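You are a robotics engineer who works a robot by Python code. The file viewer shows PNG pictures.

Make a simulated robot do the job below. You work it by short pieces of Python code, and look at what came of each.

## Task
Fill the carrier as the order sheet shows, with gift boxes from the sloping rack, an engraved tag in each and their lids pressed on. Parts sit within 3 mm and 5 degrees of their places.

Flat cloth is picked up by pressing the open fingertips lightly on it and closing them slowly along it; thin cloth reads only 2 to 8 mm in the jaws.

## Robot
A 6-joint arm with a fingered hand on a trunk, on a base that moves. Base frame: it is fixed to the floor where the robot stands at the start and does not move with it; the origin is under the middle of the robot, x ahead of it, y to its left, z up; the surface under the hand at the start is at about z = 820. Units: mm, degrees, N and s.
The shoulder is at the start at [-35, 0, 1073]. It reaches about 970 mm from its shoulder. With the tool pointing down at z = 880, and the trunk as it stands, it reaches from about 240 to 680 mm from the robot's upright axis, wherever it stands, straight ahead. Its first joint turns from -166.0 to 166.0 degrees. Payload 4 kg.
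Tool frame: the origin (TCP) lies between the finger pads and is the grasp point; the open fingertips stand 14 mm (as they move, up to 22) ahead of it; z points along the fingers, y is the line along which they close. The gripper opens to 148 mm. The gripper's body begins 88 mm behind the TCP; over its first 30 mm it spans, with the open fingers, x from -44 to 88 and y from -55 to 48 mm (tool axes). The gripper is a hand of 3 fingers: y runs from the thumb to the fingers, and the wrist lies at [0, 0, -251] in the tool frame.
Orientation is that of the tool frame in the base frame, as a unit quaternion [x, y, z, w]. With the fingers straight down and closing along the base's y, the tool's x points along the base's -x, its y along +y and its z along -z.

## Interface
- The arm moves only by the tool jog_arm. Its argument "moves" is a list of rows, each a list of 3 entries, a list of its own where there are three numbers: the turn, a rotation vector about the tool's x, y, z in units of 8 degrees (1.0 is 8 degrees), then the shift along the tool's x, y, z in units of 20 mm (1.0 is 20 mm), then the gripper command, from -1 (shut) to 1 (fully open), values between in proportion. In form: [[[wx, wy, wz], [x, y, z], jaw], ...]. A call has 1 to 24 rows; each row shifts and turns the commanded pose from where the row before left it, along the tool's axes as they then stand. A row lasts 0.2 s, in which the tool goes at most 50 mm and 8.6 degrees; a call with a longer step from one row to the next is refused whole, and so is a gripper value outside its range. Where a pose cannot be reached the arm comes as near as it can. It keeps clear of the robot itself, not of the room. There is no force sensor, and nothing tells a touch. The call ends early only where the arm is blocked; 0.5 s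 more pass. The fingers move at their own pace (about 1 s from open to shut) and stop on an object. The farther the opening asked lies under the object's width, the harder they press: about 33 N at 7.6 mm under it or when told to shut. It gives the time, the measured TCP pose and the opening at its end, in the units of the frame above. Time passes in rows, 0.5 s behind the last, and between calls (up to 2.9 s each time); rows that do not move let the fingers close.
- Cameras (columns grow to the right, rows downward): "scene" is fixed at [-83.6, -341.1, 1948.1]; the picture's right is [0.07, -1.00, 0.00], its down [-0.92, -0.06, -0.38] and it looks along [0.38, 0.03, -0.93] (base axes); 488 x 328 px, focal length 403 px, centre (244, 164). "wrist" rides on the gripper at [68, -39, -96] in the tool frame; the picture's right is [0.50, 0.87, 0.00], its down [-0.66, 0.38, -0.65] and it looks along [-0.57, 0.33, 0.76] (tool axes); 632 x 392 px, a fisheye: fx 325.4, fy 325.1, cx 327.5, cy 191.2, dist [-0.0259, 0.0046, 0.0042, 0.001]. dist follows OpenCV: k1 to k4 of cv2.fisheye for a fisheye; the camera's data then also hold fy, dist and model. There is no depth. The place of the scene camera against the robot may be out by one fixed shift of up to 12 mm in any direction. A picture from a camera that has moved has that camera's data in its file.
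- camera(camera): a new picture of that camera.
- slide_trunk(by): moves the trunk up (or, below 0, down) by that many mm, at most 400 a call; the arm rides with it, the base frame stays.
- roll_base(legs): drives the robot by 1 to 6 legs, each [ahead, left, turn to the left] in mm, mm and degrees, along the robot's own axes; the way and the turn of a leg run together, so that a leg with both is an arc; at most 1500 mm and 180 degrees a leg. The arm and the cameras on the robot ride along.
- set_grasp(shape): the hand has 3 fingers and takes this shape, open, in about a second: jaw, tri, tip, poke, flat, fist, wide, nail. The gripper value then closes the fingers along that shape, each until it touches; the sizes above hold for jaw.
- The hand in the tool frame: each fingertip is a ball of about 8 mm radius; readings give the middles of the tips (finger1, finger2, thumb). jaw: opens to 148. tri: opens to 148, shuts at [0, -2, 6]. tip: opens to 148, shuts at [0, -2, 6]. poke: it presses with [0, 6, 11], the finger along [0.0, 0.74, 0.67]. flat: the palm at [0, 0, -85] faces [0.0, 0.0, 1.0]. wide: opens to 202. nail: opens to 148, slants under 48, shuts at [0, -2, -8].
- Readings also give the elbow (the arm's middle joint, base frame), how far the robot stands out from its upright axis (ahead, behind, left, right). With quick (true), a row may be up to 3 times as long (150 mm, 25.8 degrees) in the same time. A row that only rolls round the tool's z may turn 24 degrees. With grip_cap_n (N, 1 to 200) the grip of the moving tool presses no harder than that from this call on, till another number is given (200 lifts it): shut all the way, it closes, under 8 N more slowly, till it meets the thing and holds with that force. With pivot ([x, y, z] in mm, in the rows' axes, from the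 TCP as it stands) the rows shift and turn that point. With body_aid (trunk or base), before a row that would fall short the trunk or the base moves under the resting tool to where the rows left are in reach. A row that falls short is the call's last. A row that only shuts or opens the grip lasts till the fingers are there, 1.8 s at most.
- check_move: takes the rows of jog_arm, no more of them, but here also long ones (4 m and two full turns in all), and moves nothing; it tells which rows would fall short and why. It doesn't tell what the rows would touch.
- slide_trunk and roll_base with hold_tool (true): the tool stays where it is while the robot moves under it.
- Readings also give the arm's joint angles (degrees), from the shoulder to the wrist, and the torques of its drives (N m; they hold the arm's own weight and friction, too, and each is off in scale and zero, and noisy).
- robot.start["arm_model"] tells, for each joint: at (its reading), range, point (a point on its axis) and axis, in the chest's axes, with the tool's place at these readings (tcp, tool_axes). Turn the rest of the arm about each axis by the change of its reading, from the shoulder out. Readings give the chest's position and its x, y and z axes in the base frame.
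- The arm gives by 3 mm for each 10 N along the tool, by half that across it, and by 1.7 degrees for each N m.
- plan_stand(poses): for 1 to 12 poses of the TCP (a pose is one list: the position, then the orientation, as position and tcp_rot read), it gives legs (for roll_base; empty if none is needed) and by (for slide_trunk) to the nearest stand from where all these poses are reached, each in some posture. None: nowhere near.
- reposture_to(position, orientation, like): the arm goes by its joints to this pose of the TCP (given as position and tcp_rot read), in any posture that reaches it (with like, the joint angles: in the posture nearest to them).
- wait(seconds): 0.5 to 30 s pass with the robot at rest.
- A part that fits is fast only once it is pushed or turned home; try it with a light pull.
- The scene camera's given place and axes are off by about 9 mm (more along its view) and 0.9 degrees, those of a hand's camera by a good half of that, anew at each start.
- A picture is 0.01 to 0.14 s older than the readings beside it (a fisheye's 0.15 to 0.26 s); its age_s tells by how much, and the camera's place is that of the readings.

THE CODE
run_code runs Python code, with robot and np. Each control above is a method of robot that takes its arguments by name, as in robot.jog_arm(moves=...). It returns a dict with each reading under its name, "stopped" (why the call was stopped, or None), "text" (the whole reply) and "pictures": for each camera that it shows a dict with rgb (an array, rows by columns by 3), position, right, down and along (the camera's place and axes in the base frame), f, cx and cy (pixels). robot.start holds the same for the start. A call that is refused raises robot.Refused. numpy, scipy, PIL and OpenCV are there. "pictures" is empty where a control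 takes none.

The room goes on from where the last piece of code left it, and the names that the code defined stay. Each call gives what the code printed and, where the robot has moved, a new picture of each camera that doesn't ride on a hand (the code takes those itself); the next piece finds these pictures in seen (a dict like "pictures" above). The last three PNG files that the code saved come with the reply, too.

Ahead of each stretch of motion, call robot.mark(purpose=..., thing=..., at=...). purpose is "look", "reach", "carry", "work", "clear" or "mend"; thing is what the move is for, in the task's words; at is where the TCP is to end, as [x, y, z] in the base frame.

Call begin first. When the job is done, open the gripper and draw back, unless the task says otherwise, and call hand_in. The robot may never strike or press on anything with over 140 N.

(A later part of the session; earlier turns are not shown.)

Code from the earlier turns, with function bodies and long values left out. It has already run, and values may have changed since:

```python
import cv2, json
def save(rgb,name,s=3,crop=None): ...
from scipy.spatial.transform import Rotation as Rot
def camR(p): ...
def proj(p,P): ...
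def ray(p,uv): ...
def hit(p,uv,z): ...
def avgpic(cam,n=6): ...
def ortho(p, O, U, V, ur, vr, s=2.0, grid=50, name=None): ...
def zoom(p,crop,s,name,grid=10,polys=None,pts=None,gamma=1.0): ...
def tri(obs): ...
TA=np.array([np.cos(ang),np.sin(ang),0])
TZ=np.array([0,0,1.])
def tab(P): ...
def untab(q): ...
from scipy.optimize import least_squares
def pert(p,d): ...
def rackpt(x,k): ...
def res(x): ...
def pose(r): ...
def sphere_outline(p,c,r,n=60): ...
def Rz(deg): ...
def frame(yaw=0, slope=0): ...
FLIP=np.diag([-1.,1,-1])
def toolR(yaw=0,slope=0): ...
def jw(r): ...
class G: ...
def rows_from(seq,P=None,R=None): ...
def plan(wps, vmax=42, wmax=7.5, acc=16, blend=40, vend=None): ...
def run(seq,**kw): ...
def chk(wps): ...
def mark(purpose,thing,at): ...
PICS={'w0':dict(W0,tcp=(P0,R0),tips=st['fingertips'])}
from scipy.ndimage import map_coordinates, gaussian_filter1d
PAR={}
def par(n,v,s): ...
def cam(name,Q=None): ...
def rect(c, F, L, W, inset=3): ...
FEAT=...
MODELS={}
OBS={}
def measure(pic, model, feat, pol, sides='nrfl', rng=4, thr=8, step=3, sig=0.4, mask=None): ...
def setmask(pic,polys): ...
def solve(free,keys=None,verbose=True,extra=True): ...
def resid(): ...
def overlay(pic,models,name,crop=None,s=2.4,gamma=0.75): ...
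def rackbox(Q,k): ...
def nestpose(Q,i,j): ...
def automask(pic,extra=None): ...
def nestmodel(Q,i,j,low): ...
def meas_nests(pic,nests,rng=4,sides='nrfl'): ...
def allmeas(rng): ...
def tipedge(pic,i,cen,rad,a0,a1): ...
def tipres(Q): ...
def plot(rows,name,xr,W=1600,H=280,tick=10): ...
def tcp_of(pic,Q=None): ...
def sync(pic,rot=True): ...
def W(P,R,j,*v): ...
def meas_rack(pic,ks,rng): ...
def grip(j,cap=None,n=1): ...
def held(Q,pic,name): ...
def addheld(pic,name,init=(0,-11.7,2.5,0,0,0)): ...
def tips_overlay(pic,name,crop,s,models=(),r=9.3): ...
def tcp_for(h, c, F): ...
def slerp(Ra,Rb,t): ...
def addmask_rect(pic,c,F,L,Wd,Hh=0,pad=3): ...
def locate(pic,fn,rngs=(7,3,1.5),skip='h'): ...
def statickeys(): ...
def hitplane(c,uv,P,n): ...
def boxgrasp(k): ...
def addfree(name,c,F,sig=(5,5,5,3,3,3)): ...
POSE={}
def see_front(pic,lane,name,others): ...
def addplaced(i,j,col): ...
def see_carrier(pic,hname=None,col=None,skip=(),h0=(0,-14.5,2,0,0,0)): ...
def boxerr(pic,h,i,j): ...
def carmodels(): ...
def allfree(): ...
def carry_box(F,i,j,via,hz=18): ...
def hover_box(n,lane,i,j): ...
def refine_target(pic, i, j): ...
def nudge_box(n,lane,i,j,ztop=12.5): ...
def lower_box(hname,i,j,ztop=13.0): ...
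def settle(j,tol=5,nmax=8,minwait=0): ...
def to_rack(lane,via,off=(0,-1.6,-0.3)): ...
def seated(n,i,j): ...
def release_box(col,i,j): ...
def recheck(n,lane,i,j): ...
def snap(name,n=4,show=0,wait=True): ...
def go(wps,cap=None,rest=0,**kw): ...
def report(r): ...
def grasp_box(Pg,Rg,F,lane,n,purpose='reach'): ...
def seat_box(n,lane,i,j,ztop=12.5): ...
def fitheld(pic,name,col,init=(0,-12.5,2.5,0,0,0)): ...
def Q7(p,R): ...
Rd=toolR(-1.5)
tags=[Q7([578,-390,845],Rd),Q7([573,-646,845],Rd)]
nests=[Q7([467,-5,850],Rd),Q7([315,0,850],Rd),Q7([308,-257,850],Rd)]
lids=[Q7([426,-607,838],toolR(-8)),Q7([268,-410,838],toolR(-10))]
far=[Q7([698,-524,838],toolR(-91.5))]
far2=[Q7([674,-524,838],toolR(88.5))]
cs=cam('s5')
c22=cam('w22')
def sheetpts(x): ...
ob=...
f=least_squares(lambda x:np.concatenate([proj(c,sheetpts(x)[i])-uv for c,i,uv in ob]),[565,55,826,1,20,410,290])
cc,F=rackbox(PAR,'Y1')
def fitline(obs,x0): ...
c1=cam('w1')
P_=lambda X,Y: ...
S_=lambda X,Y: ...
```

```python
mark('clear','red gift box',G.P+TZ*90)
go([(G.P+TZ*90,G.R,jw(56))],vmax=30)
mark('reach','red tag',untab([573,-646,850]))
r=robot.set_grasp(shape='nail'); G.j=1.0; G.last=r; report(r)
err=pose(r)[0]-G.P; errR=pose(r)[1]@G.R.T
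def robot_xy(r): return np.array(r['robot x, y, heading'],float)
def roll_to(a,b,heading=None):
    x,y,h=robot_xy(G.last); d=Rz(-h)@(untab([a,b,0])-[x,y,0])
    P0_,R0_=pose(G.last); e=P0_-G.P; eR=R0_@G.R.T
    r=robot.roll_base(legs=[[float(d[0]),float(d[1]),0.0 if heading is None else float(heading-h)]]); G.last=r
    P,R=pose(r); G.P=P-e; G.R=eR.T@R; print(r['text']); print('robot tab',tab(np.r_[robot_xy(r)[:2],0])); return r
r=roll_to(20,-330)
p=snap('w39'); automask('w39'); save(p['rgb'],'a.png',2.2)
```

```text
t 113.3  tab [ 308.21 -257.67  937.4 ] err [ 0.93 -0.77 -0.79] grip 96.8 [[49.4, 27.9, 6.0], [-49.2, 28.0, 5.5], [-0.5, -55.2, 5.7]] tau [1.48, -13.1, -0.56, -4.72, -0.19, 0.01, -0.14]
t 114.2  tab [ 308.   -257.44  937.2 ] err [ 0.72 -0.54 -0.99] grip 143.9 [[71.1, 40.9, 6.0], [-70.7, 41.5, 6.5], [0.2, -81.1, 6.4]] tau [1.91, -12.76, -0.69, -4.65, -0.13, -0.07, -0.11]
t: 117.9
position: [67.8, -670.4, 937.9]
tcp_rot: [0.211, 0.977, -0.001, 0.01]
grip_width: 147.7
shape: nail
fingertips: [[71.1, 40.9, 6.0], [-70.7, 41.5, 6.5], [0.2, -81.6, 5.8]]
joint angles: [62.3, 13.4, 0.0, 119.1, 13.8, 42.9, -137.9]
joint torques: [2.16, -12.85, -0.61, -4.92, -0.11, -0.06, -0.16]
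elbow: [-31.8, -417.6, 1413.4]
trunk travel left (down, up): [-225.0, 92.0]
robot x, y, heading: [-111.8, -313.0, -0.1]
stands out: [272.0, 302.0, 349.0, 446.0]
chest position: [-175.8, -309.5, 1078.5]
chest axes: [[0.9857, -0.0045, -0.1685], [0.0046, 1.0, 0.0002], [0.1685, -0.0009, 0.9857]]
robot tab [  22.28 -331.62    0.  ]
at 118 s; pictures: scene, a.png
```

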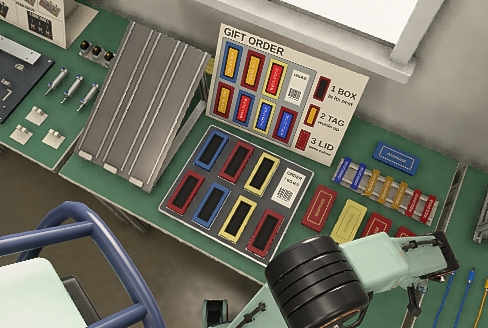

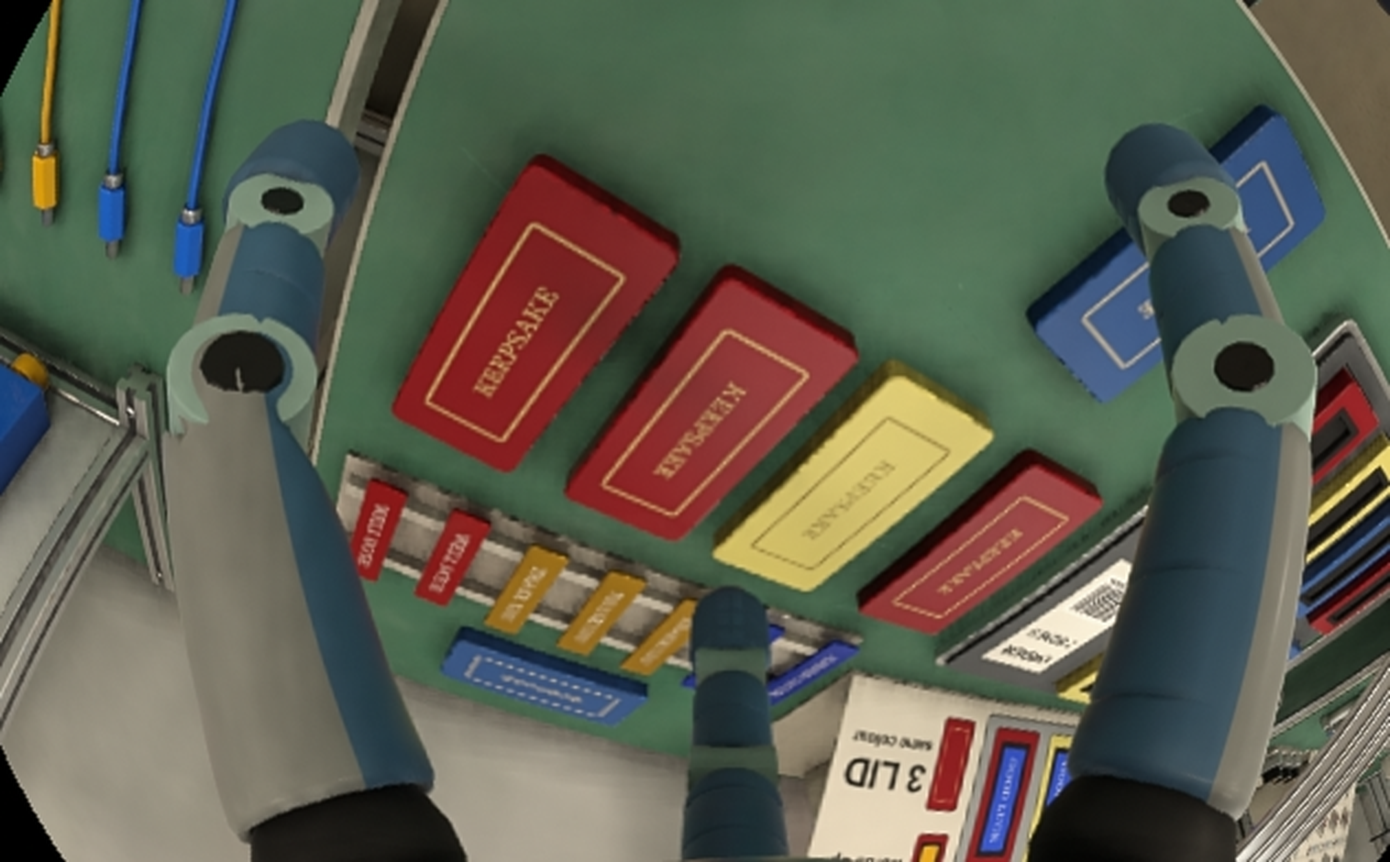

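```python
def cam(name,Q=None):
    Q=Q or PAR; p=PICS[name]; q=dict(p); M=camR(p); U,_,Vt=np.linalg.svd(M); M=U@Vt; pos=np.asarray(p['position'],float)
    if p.get('scene'): d=Q['sc']; e=np.zeros(6)
    else:
        d=Q['wc']
        if 'e_'+name not in PAR: par('e_'+name,np.zeros(6),[.7,.7,.8,.1,.1,.1])
        e=Q.get('e_'+name,PAR['e_'+name])
    pos=pos+d[:3]@M+e[:3]
    M=Rot.from_rotvec(np.radians(d[3:])).as_matrix().T@M@Rot.from_rotvec(np.radians(e[3:])).as_matrix().T
    if p.get('stand'):
        s=Q[p['stand']]; o=STAND[p['stand']]; Rs=Rz(s[2]); pos=o+Rs@(pos-o)+[s[0],s[1],0]; M=M@Rs.T
    q['position']=pos; q['right'],q['down'],q['along']=M; return q
STAND={}
def newstand(nm):
    STAND[nm]=np.r_[robot_xy(G.last)[:2],0]; par(nm,[0,0,0],[3,3,.4]); G.stand=nm
newstand('st2'); PICS['w39']['stand']='st2'
def snap(name,n=4,show=0,wait=True):
    if wait: G.last=robot.wait(seconds=0.5)
    p=avgpic('wrist',n); p['tcp']=pose(G.last); p['tips']=G.last['fingertips']; p['stand']=G.stand; PICS[name]=p; automask(name)
    if show: save(p['rgb'],name+'.png',show)
    return p
def ridge(pic,model,feat,pol,sides='nrfl',rng=3,thr=3,step=3,sig=0.35):
    c=cam(pic); im=np.asarray(PICS[pic]['rgb'],np.float32); H,Wd=im.shape[:2]; segs=MODELS[model](PAR); out=[]
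    for s in sides:
        A,B,o=segs[s]; n=max(3,int(np.linalg.norm(proj(c,A)-proj(c,B))/step)); t=np.linspace(0,1,n)[:,None]
        X=A+(B-A)*t; uv=proj(c,X); tg=proj(c,X+(B-A)*1e-3)-uv; tg/=np.linalg.norm(tg,axis=1,keepdims=True)
        nn=np.stack([-tg[:,1],tg[:,0]],1); off=np.arange(-rng-3,rng+3.01,0.25); prof=0
        for k in(-1.5,-.5,.5,1.5):
            g=uv[:,None]+off[None,:,None]*nn[:,None]+k*tg[:,None]
            prof=prof+np.stack([map_coordinates(im[...,ch],[g[...,1],g[...,0]],order=1,mode='nearest') for ch in range(3)],-1)/4
        f=gaussian_filter1d(FEAT[feat](prof),3,axis=1)*pol; d=f[:,10:-10]-np.maximum(f[:,:-20],f[:,20:]); f=f[:,10:-10]; of=off[10:-10]; pts=[]
        for i in range(n):
            k=2+np.argmax(d[i,2:-2]); k0=max(k-3,1); k=k0+np.argmax(f[i,k0:min(k+4,len(of)-1)])
            if d[i,k]<thr or f[i,k]<f[i,k-1] or f[i,k]<f[i,k+1]: continue
            den=f[i,k-1]-2*f[i,k]+f[i,k+1]; dk=0.5*(f[i,k-1]-f[i,k+1])/den if den<0 else 0
            q=uv[i]+nn[i]*(of[k]+dk*0.25)
            if not(3<q[0]<Wd-4 and 3<q[1]<H-4) or (X[i]-c['position'])@c['along']<=0: continue
            m=PICS[pic].get('mask')
            if m is not None and m[int(q[1]),int(q[0])]: continue
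            pts.append(q)
        if len(pts)>=3: out.append((s,np.array(pts),sig*np.sqrt(max(1,len(pts)/6))))
    OBS[(pic,model)]=out; return out
par('lid',[131,58.5,97,36,835],[3,3,3,3,4]); par('tag',[88,20,838],[3,2,5])
LIDS={'La':([444,-378,-0.5],'R'),'Lb':([438,-467,-3],'Y'),'Lc':([433,-541,-4],'R'),'Ld':([427,-620,-8],'R'),'Le':([269,-420,-10],'B'),'Lf':([687,-524,-92],'B')}
for k,(v,col) in LIDS.items():
    par(k,v,[8,8,5]); POSE[k]=lambda Q,k=k:(untab([Q[k][0],Q[k][1],Q['lid'][4]]),frame(Q[k][2]))
    MODELS[k+'g']=lambda Q,k=k:rect(*POSE[k](Q),*Q['lid'][2:4],3); MODELS[k+'o']=lambda Q,k=k:rect(*POSE[k](Q),*Q['lid'][0:2],7)
TAGS={'T1':([579,-395,-2],'B'),'T2':([580,-443,-1],'B'),'T3':([579,-485,-1],'G'),'T4':([576,-526,-1],'G'),'T5':([577,-568,-1.5],'G'),'T6':([572,-610,-3],'R'),'T7':([573,-652,-2],'R')}
for k,(v,col) in TAGS.items():
    par(k,v,[8,8,5]); POSE[k]=lambda Q,k=k:(untab([Q[k][0],Q[k][1],Q['tag'][2]]),frame(Q[k][2]))
    MODELS[k+'o']=lambda Q,k=k:rect(*POSE[k](Q),*Q['tag'][0:2],3)
lt=[k+'g' for k in LIDS]+[k+'o' for k in LIDS]+[k+'o' for k in TAGS]
overlay('w39',lt+['P13i'],'a.png'); overlay('s5',lt,'b.png',(285,130,445,305),6)
```

```text
at 118 s; pictures: a.png, b.png
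```

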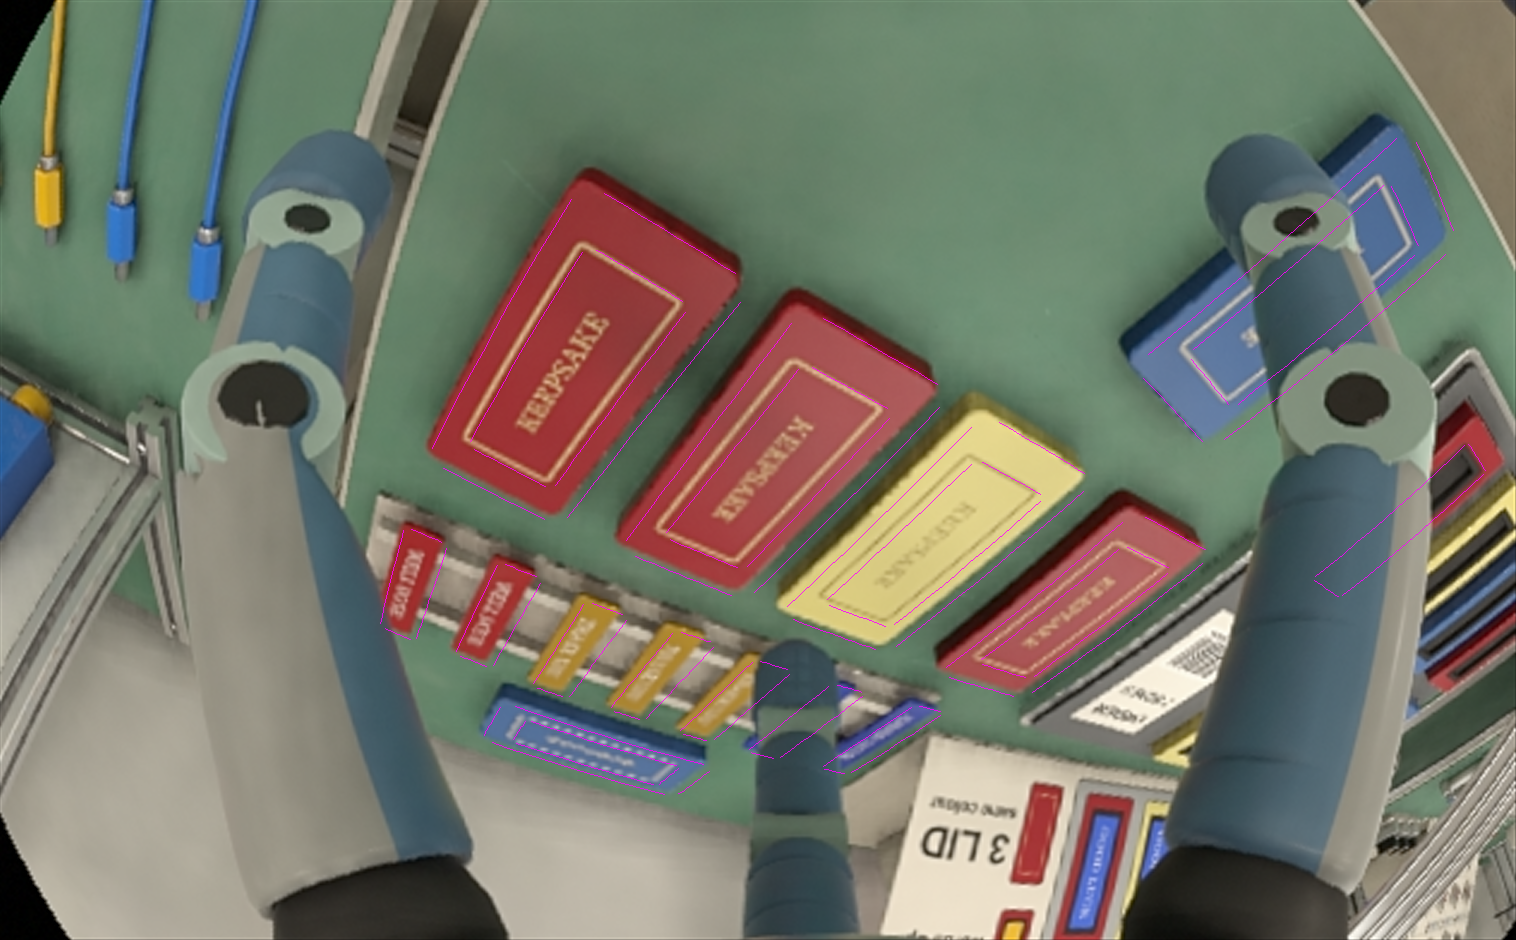

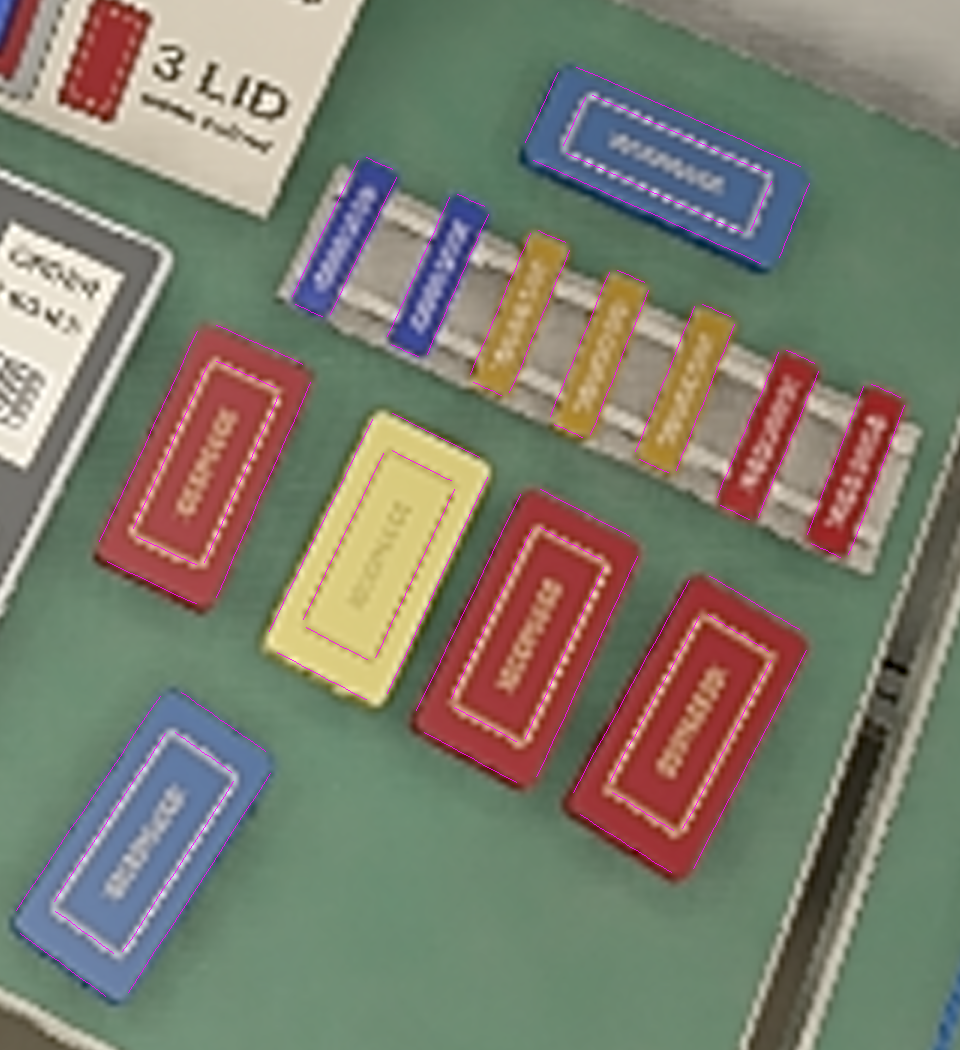

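```python
FEAT['gold']=lambda a:a[...,0]*0.6+a[...,1]*0.4-a[...,2]
TF={'R':'red','B':'blue','G':'gold'}
def facing(pic,model):
    c=cam(pic); sg=MODELS[model](PAR)
    vis=''.join(s for s in 'nrfl' if (c['position']-sg[s][0])@sg[s][2]>0)
    return vis,''.join(s for s in 'nrfl' if s not in vis)
def meas_lid(pic,k,col,rng):
    if col=='Y': ridge(pic,k+'g','lum',-1,rng=rng,thr=2)
    else: ridge(pic,k+'g','G' if col=='R' else 'R',1,rng=rng,thr=6)
for k in TAGS: MODELS[k+'b']=lambda Q,k=k:rect(POSE[k](Q)[0]-TZ*Q['tth'][0],POSE[k](Q)[1],*Q['tag'][0:2],3)
par('tth',[3],[1])
def meas_tag(pic,k,col,rng):
    vis,hid=facing(pic,k+'o')
    measure(pic,k+'o',TF[col],1,hid,rng=rng,thr=6,step=2.5,sig=0.6); measure(pic,k+'b',TF[col],1,vis,rng=rng,thr=6,step=2.5,sig=0.9)
PICS['s7']=dict(avgpic('scene',6),scene=True); setmask('s7',[[(260,225),(488,225),(488,328),(260,328)],[(0,200),(170,200),(260,300),(0,328)]])
for n in('w9','w10','w37','w38'): automask(n)
LF=list(LIDS)+list(TAGS)+['lid','tag','st2','e_w39','tth']
PAR['st2'][:2]=[1,3]
for rng in(5,2.5,1.5):
    for pic in('w39','s5','w9','w10','w37','w38'):
        for k,(v,col) in LIDS.items(): meas_lid(pic,k,col,min(rng,2) if pic=='s5' else rng)
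        if rng<5 and pic in('w39','s5','w9','w37'):
            for k,(v,col) in TAGS.items(): meas_tag(pic,k,col,rng)
    solve(LF,[k for k in OBS if k[1][0] in 'LT'],extra=False,verbose=rng<2)
overlay('w39',[k+'g' for k in LIDS]+[k+'o' for k in LIDS]+[k+'o' for k in TAGS],'a.png',(130,50,530,350),3.8)
```

```text
La [ 445.03 -378.77   -1.32] +- [0.18 0.16 0.23]
Lb [ 438.02 -466.76   -3.47] +- [0.17 0.14 0.17]
Lc [ 433.54 -542.08   -4.63] +- [0.21 0.17 0.2 ]
Ld [ 426.92 -620.56   -8.52] +- [0.26 0.2  0.17]
Le [ 268.39 -419.46   -9.06] +- [0.12 0.2  0.29]
Lf [ 689.19 -525.64  -91.99] +- [0.33 0.27 0.44]
T1 [ 580.87 -396.24   -3.69] +- [0.7  0.34 0.73]
T2 [ 581.33 -443.98   -1.4 ] +- [0.76 0.35 0.71]
T3 [ 579.26 -485.92   -0.92] +- [0.66 0.29 0.61]
T4 [ 576.13 -527.86    0.27] +- [0.55 0.28 0.54]
T5 [ 577.74 -569.85   -1.99] +- [0.57 0.29 0.55]
T6 [ 573.07 -611.64   -3.4 ] +- [0.54 0.29 0.53]
T7 [ 574.61 -653.54   -3.  ] +- [0.67 0.35 0.63]
lid [131.    58.5   95.26  35.66 831.  ] +- [3.   3.   0.12 0.09 0.1 ]
tag [ 87.27  19.2  834.53] +- [0.62 0.26 0.2 ]
st2 [ 0.98  3.97 -0.21] +- [0.95 0.87 0.11]
e_w39 [ 0.05  0.22  0.08 -0.1   0.06 -0.03] +- [0.68 0.68 0.35 0.06 0.05 0.1 ]
tth [1.97] +- [0.33]
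n 1239 median |e| 0.14253899983443966 outl 0.0016142050040355124
at 118 s; pictures: a.png
```

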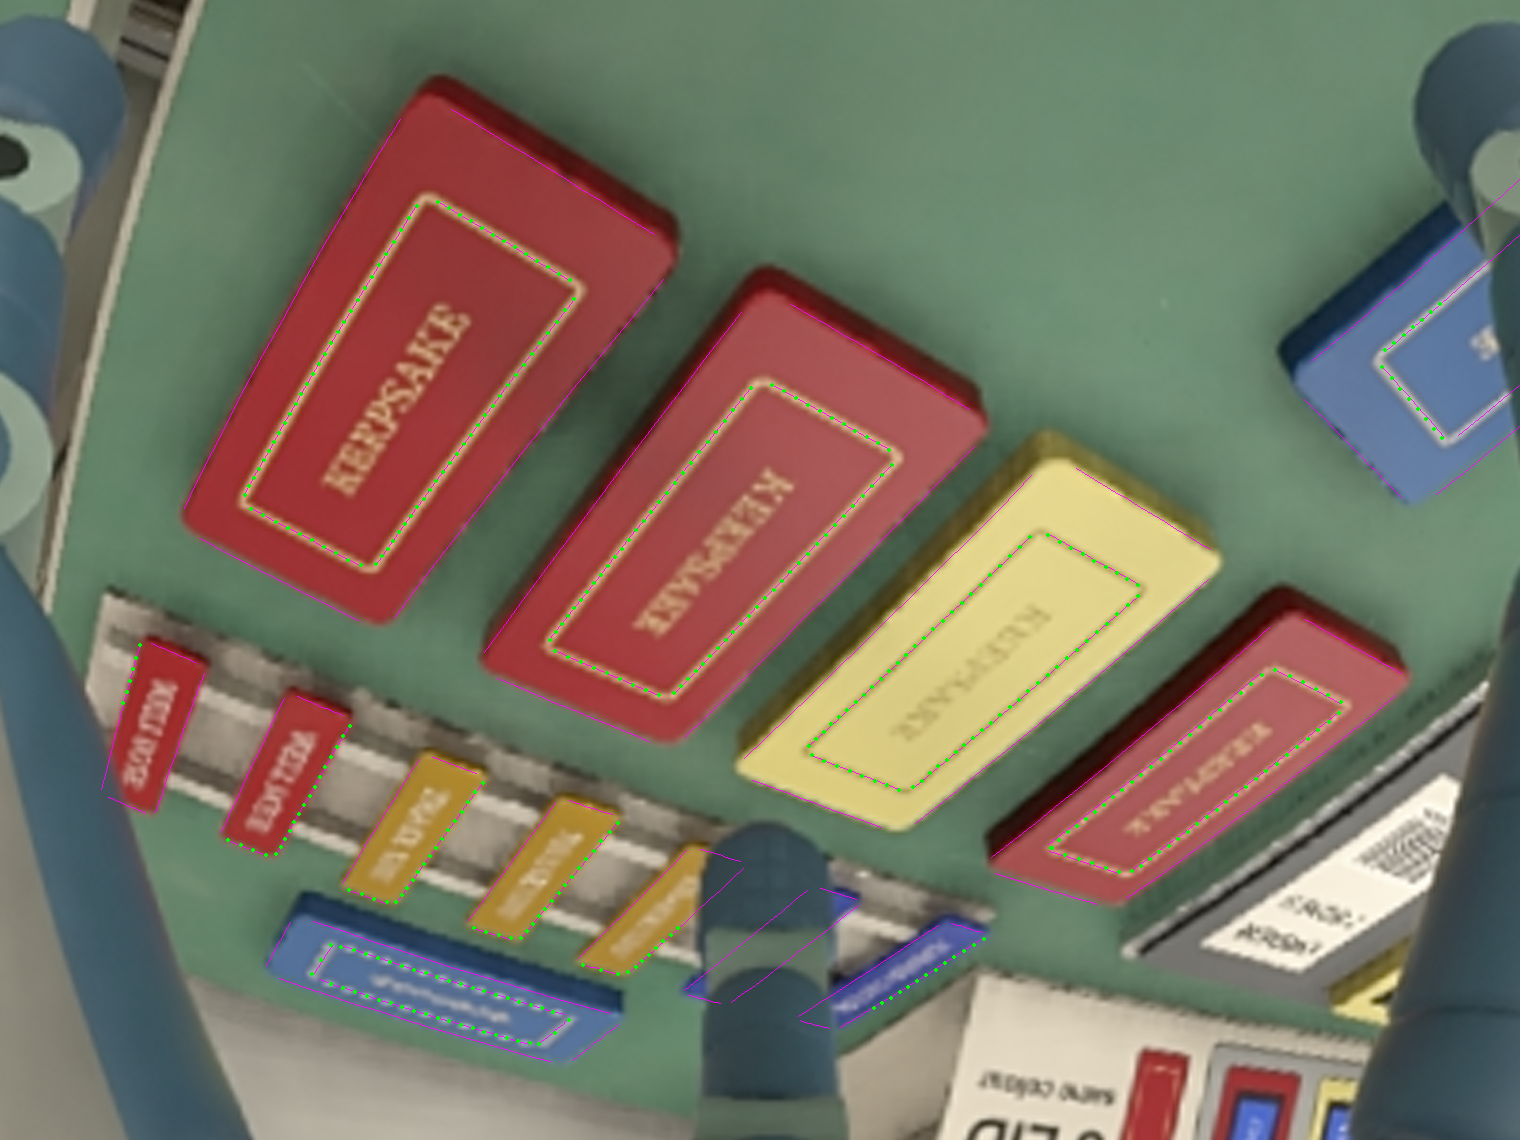

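```python
c=cam('w39'); print('frame foot',tab(hit(c,(73,267),820)),tab(hit(cam('s5'),(474,243),820)))
sync('w39')
def jo(w): return w/148*2-1
c,F=POSE['T7'](PAR); Pg=c+F[:,1]*6
mark('reach','red tag',Pg)
go([W(Pg+TZ*60-TA*40,F@FLIP,jo(44)),W(Pg+TZ*35,F@FLIP,jo(44),20)])
print(settle(jo(44),tol=3))
p=snap('w40',wait=False); print(G.last['text'])
tips_overlay('w40','a.png',(130,20,530,330),3.6,['T7o','T6o'],r=8)
```

```text
frame foot [ 791.67 -822.86  820.  ] [ 540.45 -798.88  820.  ]
true-cmd [-1.26  1.5  -0.65] [-0.16  0.   -0.27]  reading-cmd [ 0.72 -0.54 -0.99]
t 121.0  tab [ 577.27 -648.5   868.5 ] err [ 1.09  0.55 -1.68] grip 45.8 [[25.3, 14.3, -7.6], [-25.1, 14.0, -8.6], [0.0, -31.5, -7.3]] tau [3.66, -23.75, -0.46, -5.68, -0.19, -0.03, -0.14]
  t 121.5 43.1 [[26.5, 15.4, -8.4], [-26.0, 14.8, -7.7], [0.2, -30.3, -7.8]] dz -1.6
True
t: 121.5
position: [270.6, -825.1, 868.6]
tcp_rot: [0.229, 0.974, 0.0, 0.0]
grip_width: 43.1
shape: nail
fingertips: [[26.5, 15.4, -8.4], [-26.0, 14.8, -7.7], [0.2, -30.3, -7.8]]
joint angles: [51.7, 51.6, 0.0, 58.9, 8.5, 63.8, -119.0]
joint torques: [3.2, -24.25, -0.61, -5.83, -0.14, -0.04, -0.16]
elbow: [76.6, -560.1, 1238.5]
trunk travel left (down, up): [-225.0, 92.0]
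robot x, y, heading: [-111.9, -313.2, -0.1]
stands out: [464.0, 302.0, 350.0, 587.0]
chest position: [-175.8, -309.5, 1078.5]
chest axes: [[0.9857, -0.0046, -0.1686], [0.0047, 1.0, 0.0], [0.1686, -0.0008, 0.9857]]
at 121 s; pictures: scene, a.png
```

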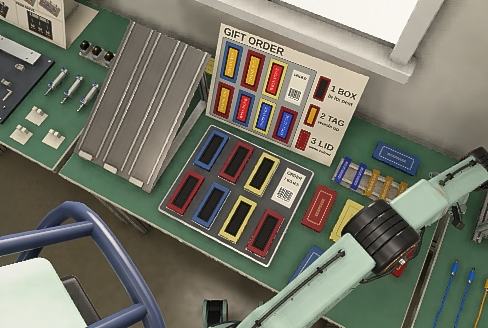

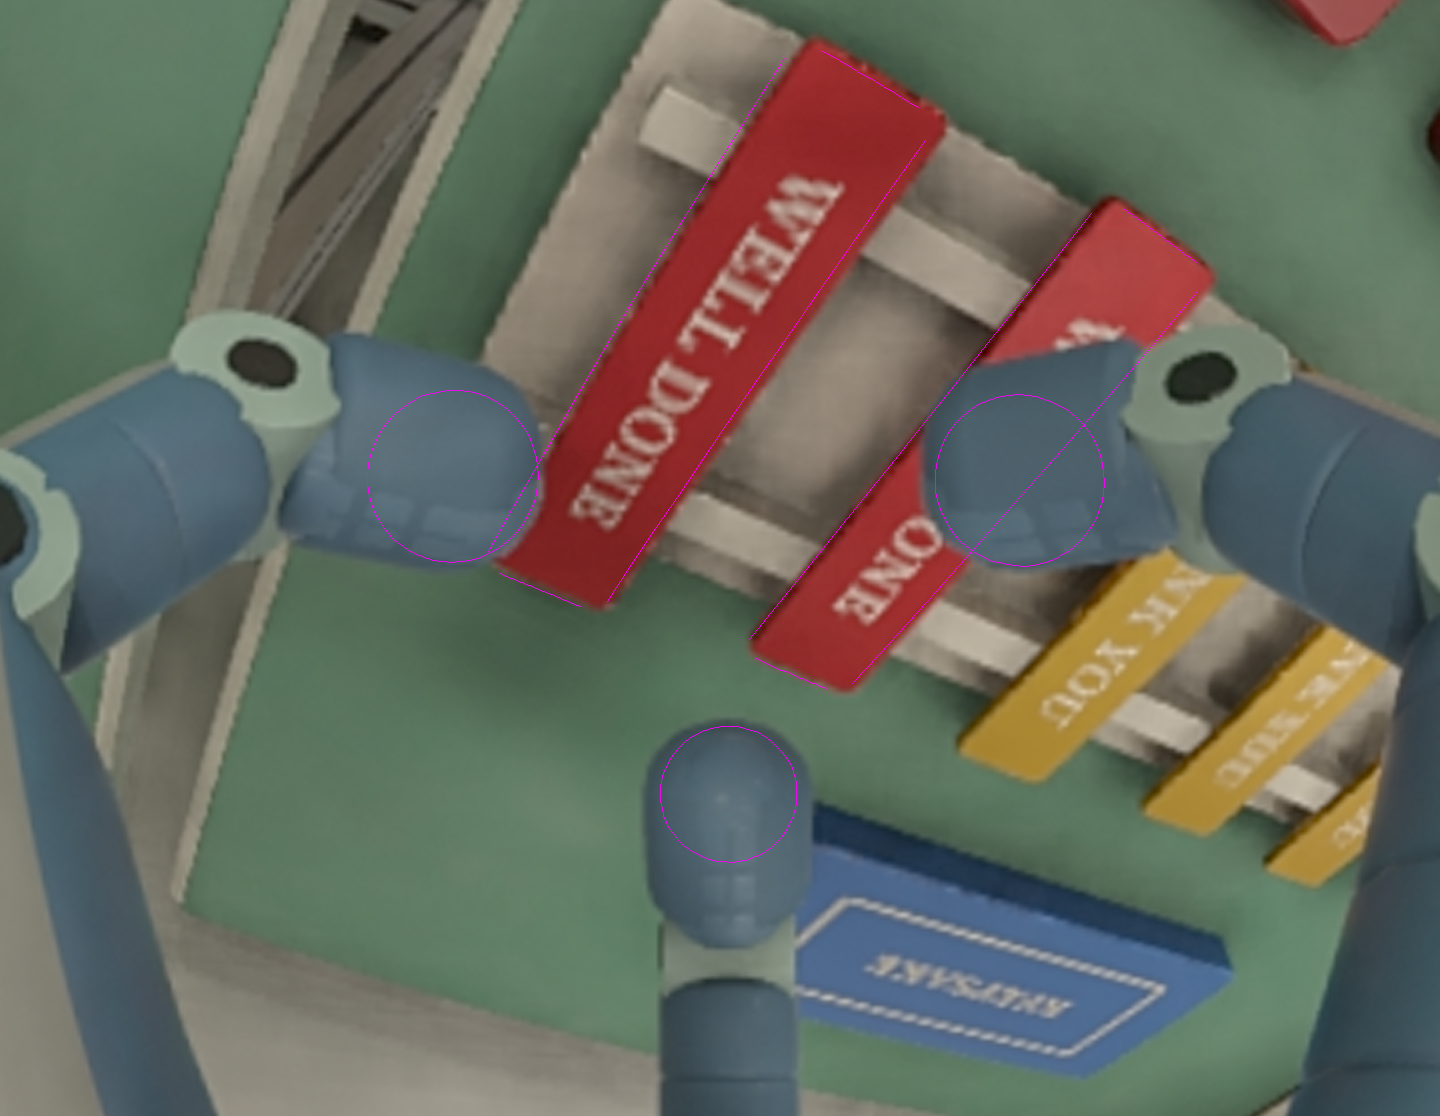

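```python
def automask(pic,extra=None):
    p=PICS[pic]; P,R=p['tcp']; m=np.zeros(p['rgb'].shape[:2],np.uint8)
    t=[proj(p,P+R@np.array(a))+np.array(o) for a,o in zip(p['tips'],[(8,-13),(5,-5),(4,-14)])]
    I=lambda a:(int(a[0]),int(a[1]))
    def ln(a,b,w): cv2.line(m,I(a),I(b),1,int(w))
    if np.mean([a[2] for a in p['tips']])<-2:
        ln(t[0],t[0]+(55,-12),66); ln(t[0]+(55,0),(550,170),74); ln((550,170),(530,392),96)
        ln(t[2],t[2]+(-50,-14),66); ln(t[2]+(-50,0),(110,170),74); ln((110,170),(150,392),96)
        ln(t[1]+(0,2),(332,392),52)
    else:
        ln(t[0],(563,166),70); ln(t[0],t[0]+(35,3),62); ln(t[0]+(35,3),(563,166),66); ln((563,166),(530,392),92)
        ln(t[2],(97,166),70); ln(t[2],t[2]+(-25,8),62); ln((97,166),(150,392),92)
        ln(t[1],(332,392),50)
    p['mask']=m
automask('w40')
def see_tags(pic,ks,lids,free=()):
    for rng in(3,2,1.5):
        for k in ks: meas_tag(pic,k,TAGS[k][1],rng)
        for k in lids: meas_lid(pic,k,LIDS[k][1],rng)
        solve(['e_'+pic]+list(ks)+list(free),[k for k in OBS if k[1][0] in 'LT' and (k[0]==pic or free or k[1][:2] in ks)],extra=False,verbose=rng<2)
    sync(pic)
see_tags('w40',['T7','T6','T5','T4','T3'],['Lf'],free=['tag','tth','st2','e_w39','Lf','lid'])
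overlay('w40',[k+'o' for k in TAGS]+[k+'b' for k in TAGS]+['Lfg'],'a.png',(240,20,530,300),5)
c,F=POSE['T7'](PAR)
ortho(cam('w40'),c-TZ*2.7,-F[:,1],-F[:,0],(-60,35),(-55,55),9,5,'b.png')
```

```text
e_w40 [-0.09 -0.49  0.05 -0.04  0.01  0.01] +- [0.53 0.56 0.4  0.09 0.08 0.08]
T7 [ 574.11 -653.56   -3.29] +- [0.33 0.2  0.27]
T6 [ 572.96 -611.62   -3.52] +- [0.29 0.18 0.25]
T5 [ 577.49 -569.84   -1.98] +- [0.3  0.2  0.41]
T4 [ 576.15 -527.81    0.22] +- [0.32 0.22 0.44]
T3 [ 579.54 -485.89   -0.69] +- [0.4  0.26 0.56]
tag [ 87.39  19.27 834.39] +- [0.28 0.18 0.16]
tth [1.55] +- [0.25]
st2 [ 1.01  3.43 -0.22] +- [0.76 0.64 0.08]
e_w39 [ 0.14  0.68  0.05 -0.09  0.06  0.  ] +- [0.52 0.55 0.22 0.05 0.04 0.08]
Lf [ 689.2  -525.61  -92.07] +- [0.26 0.22 0.27]
lid [131.    58.5   95.25  35.66 831.  ] +- [3.   3.   0.09 0.08 0.04]
n 1632 median |e| 0.14083123763276884 outl 0.0012254901960784314
true-cmd [-0.85  0.81 -1.26] [ 0.02  0.11 -0.4 ]  reading-cmd [ 0.99  0.28 -1.58]
at 121 s; pictures: a.png, b.png
```

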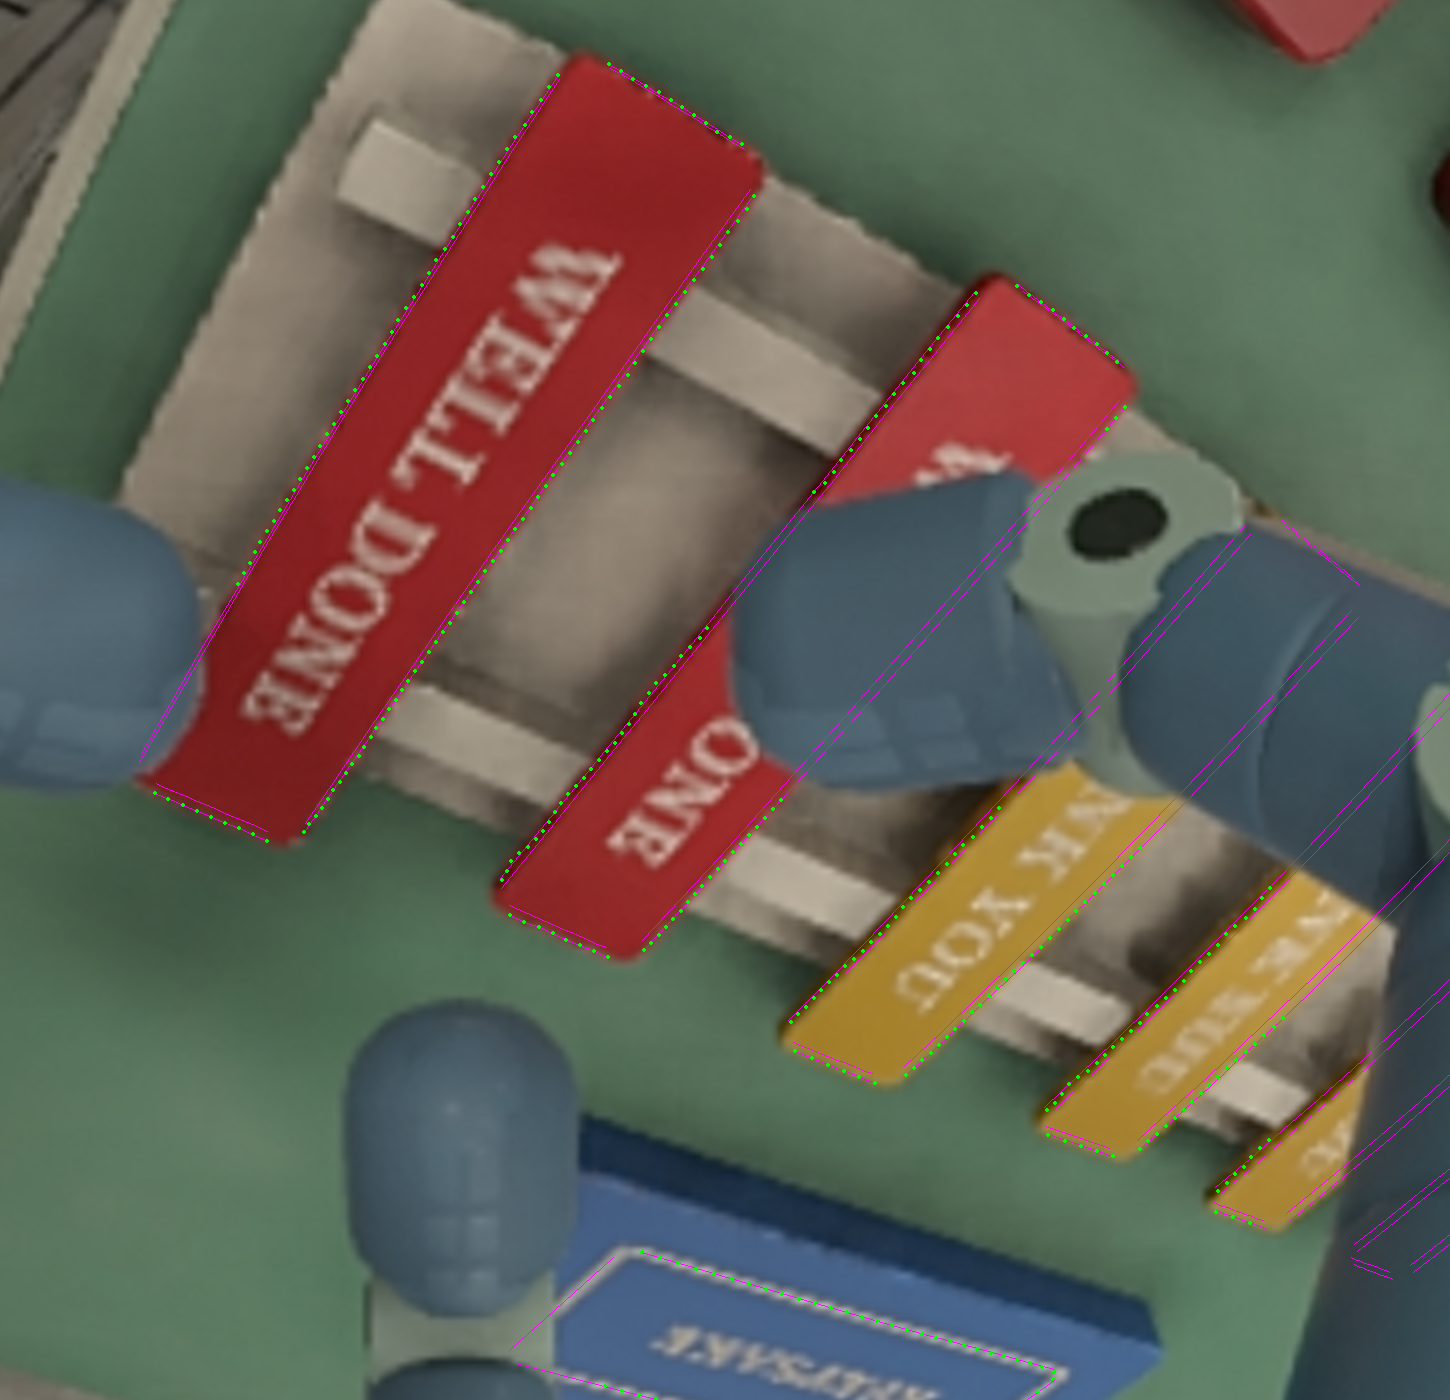

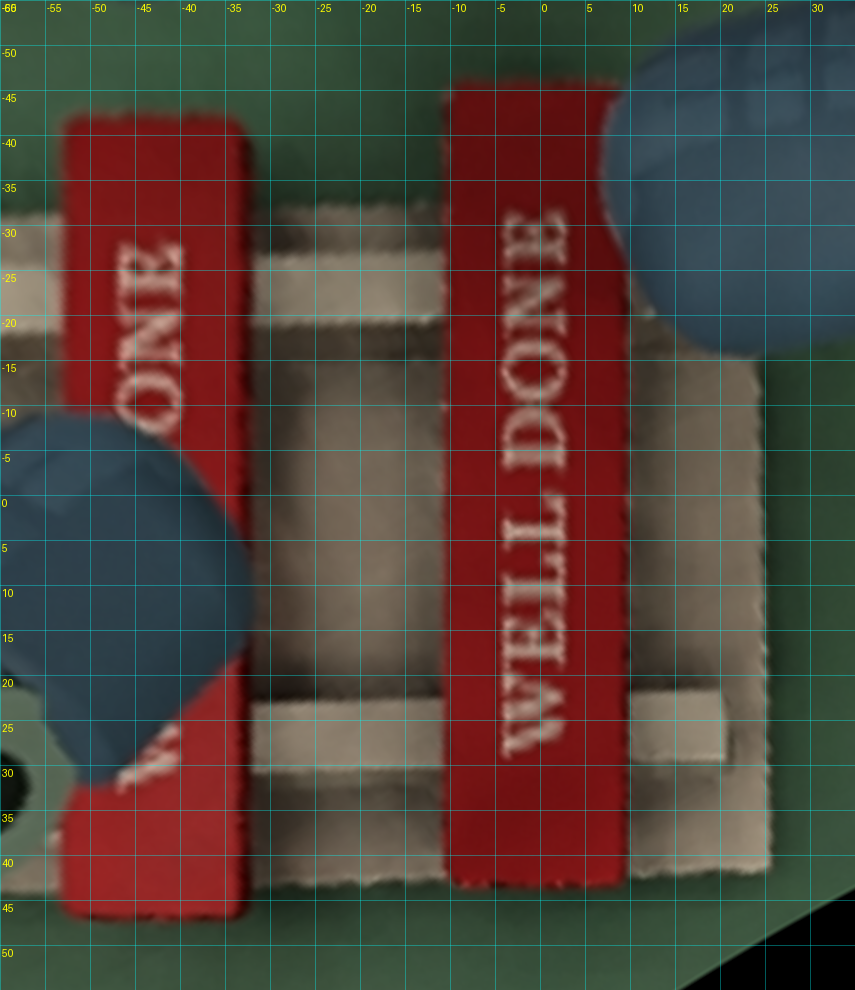

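```python
c,F=POSE['T7'](PAR); Pg=c+F[:,1]*5.5-F[:,0]*1.0; Pg[2]=834.3
mark('reach','red tag',Pg)
go([W(Pg+TZ*10,F@FLIP,jo(44)),W(Pg,F@FLIP,jo(44),5)],vmax=12,acc=8,blend=5)
p=snap('w41'); report(G.last)
see_tags('w41',['T7','T6','T5','T4'],['Lf'])
P,R=tcp_of('w41'); print('tcp',tab(P),'tag in tool',R.T@(POSE['T7'](PAR)[0]-P))
tips_overlay('w41','a.png',(170,40,490,330),4.4,['T7o','T6o'],r=8)
```

```text
t 122.7  tab [ 574.15 -649.1   834.2 ] err [-0.13 -0.27 -1.36] grip 43.1 [[26.5, 15.4, -8.4], [-26.0, 14.8, -7.7], [0.2, -30.3, -7.8]] tau [3.33, -24.5, -0.58, -5.95, -0.15, -0.1, -0.15]
t 123.2  tab [ 574.23 -649.28  834.6 ] err [-0.05 -0.45 -0.96] grip 43.1 [[26.5, 15.4, -8.4], [-26.0, 14.8, -7.7], [0.2, -30.3, -7.8]] tau [3.17, -24.35, -0.73, -5.74, -0.13, -0.05, -0.13]
e_w41 [-0.48  1.01 -0.26  0.02  0.08  0.05] +- [0.19 0.21 0.25 0.07 0.06 0.06]
T7 [ 574.12 -653.58   -3.34] +- [0.11 0.09 0.17]
T6 [ 572.96 -611.64   -3.49] +- [0.12 0.1  0.22]
T5 [ 577.46 -569.85   -2.01] +- [0.15 0.15 0.35]
T4 [ 576.13 -527.79    0.21] +- [0.18 0.19 0.38]
n 1012 median |e| 0.16791407027139987 outl 0.039525691699604744
true-cmd [-1.56 -0.12 -1.63] [ 0.16  0.19 -0.21]  reading-cmd [-0.05 -0.45 -0.96]
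tcp [ 572.72 -648.95  833.93] tag in tool [-1.65 -4.55 -0.47]
at 123 s; pictures: scene, a.png
```

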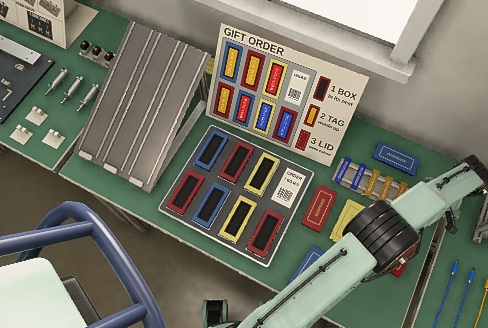

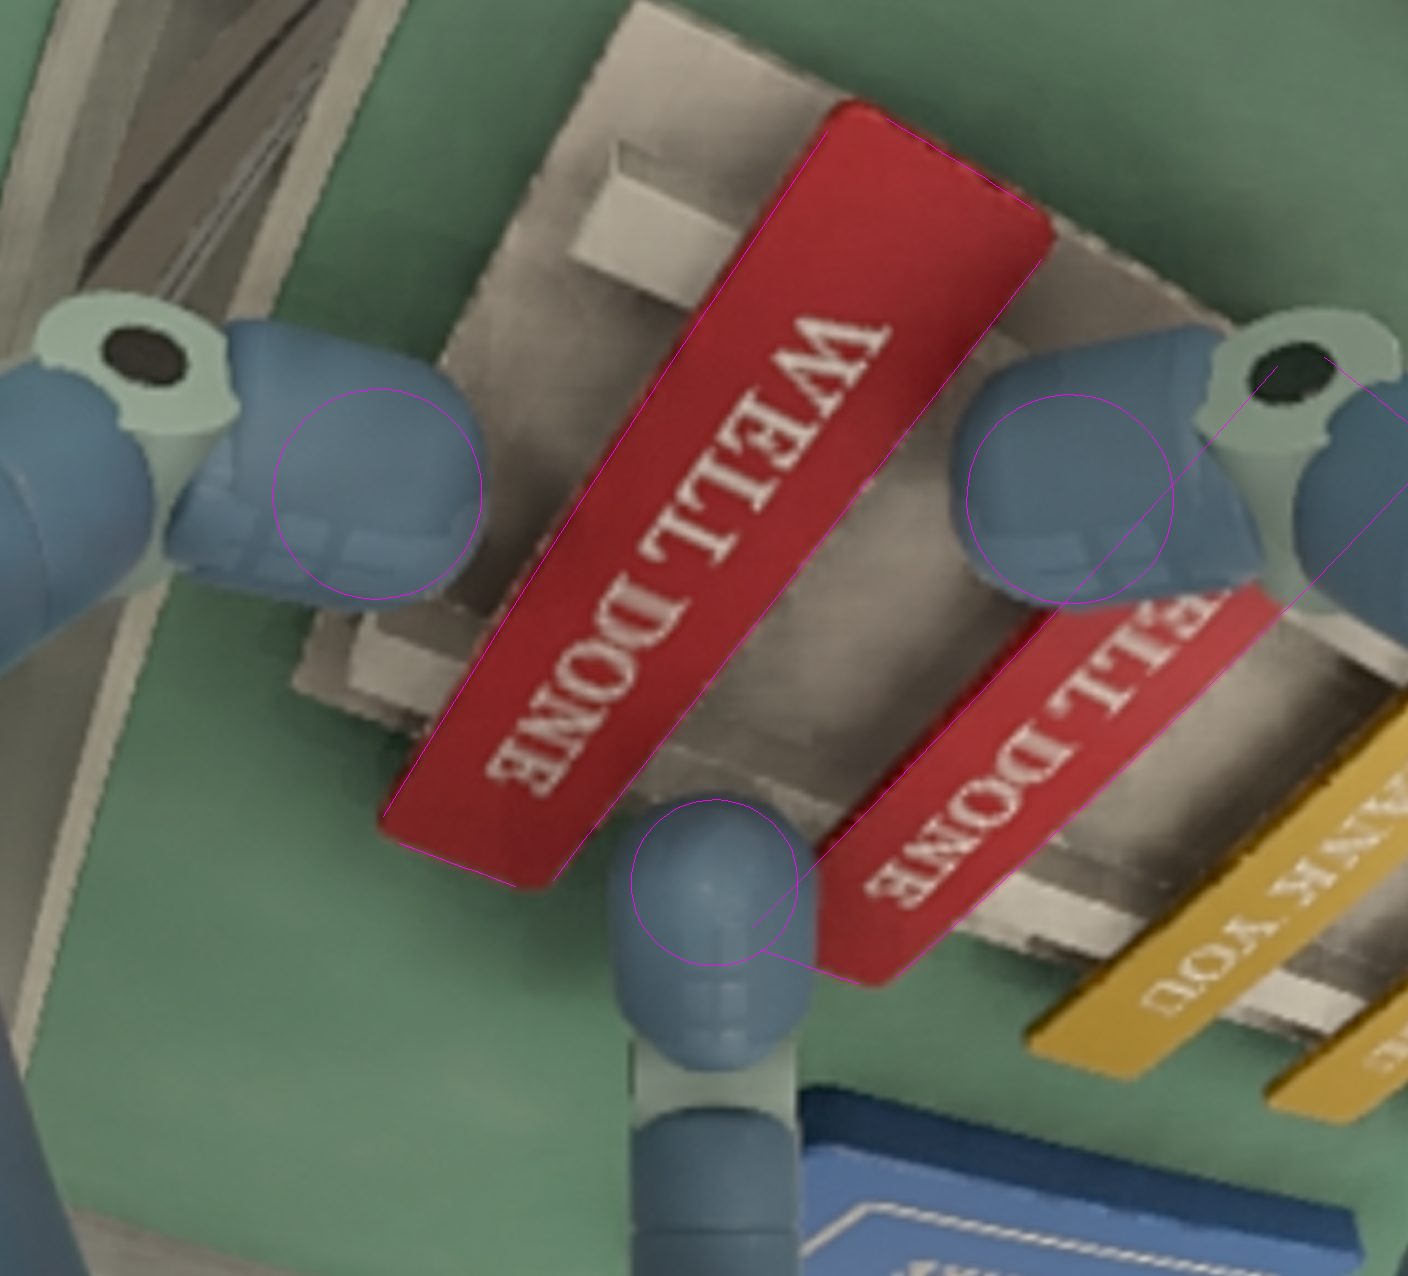

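```python
run([(G.P-TZ*1.5,G.R,G.j),(G.P-TZ*3,G.R,G.j)])
p=snap('w42'); report(G.last)
see_tags('w42',['T7','T6','T5','T4'],['Lf'])
P,R=tcp_of('w42'); print('tcp',tab(P),'tag in tool',R.T@(POSE['T7'](PAR)[0]-P))
tips_overlay('w42','a.png',(170,40,490,330),4.4,['T7o','T6o'],r=8)
```

```text
t 123.8  tab [ 574.5  -650.91  832.4 ] err [ 0.22 -2.08 -0.16] grip 43.1 [[26.5, 15.4, -8.4], [-26.0, 14.8, -7.7], [0.2, -30.3, -7.8]] tau [3.07, -23.17, -0.54, -5.72, -0.11, -0.16, -0.15]
t 124.3  tab [ 574.41 -650.95  832.2 ] err [ 0.13 -2.12 -0.36] grip 42.9 [[26.5, 15.4, -8.4], [-26.0, 14.8, -7.7], [0.2, -30.3, -7.8]] tau [3.22, -23.28, -0.48, -5.42, -0.1, -0.13, -0.11]
e_w42 [ 0.35 -1.27 -0.48 -0.07  0.06  0.04] +- [0.16 0.19 0.24 0.07 0.06 0.05]
T7 [ 574.1  -653.59   -3.38] +- [0.07 0.06 0.13]
T6 [ 572.93 -611.63   -3.48] +- [0.11 0.09 0.2 ]
T5 [ 577.45 -569.84   -2.06] +- [0.12 0.13 0.32]
T4 [ 576.15 -527.76    0.21] +- [0.15 0.19 0.36]
n 1374 median |e| 0.1791536353647855 outl 0.06404657933042213
true-cmd [-1.69 -0.13 -0.2 ] [ 0.16  0.23 -0.27]  reading-cmd [ 0.13 -2.12 -0.36]
tcp [ 572.58 -648.95  832.36] tag in tool [-1.76 -4.54 -2.04]
at 124 s; pictures: scene, a.png
```

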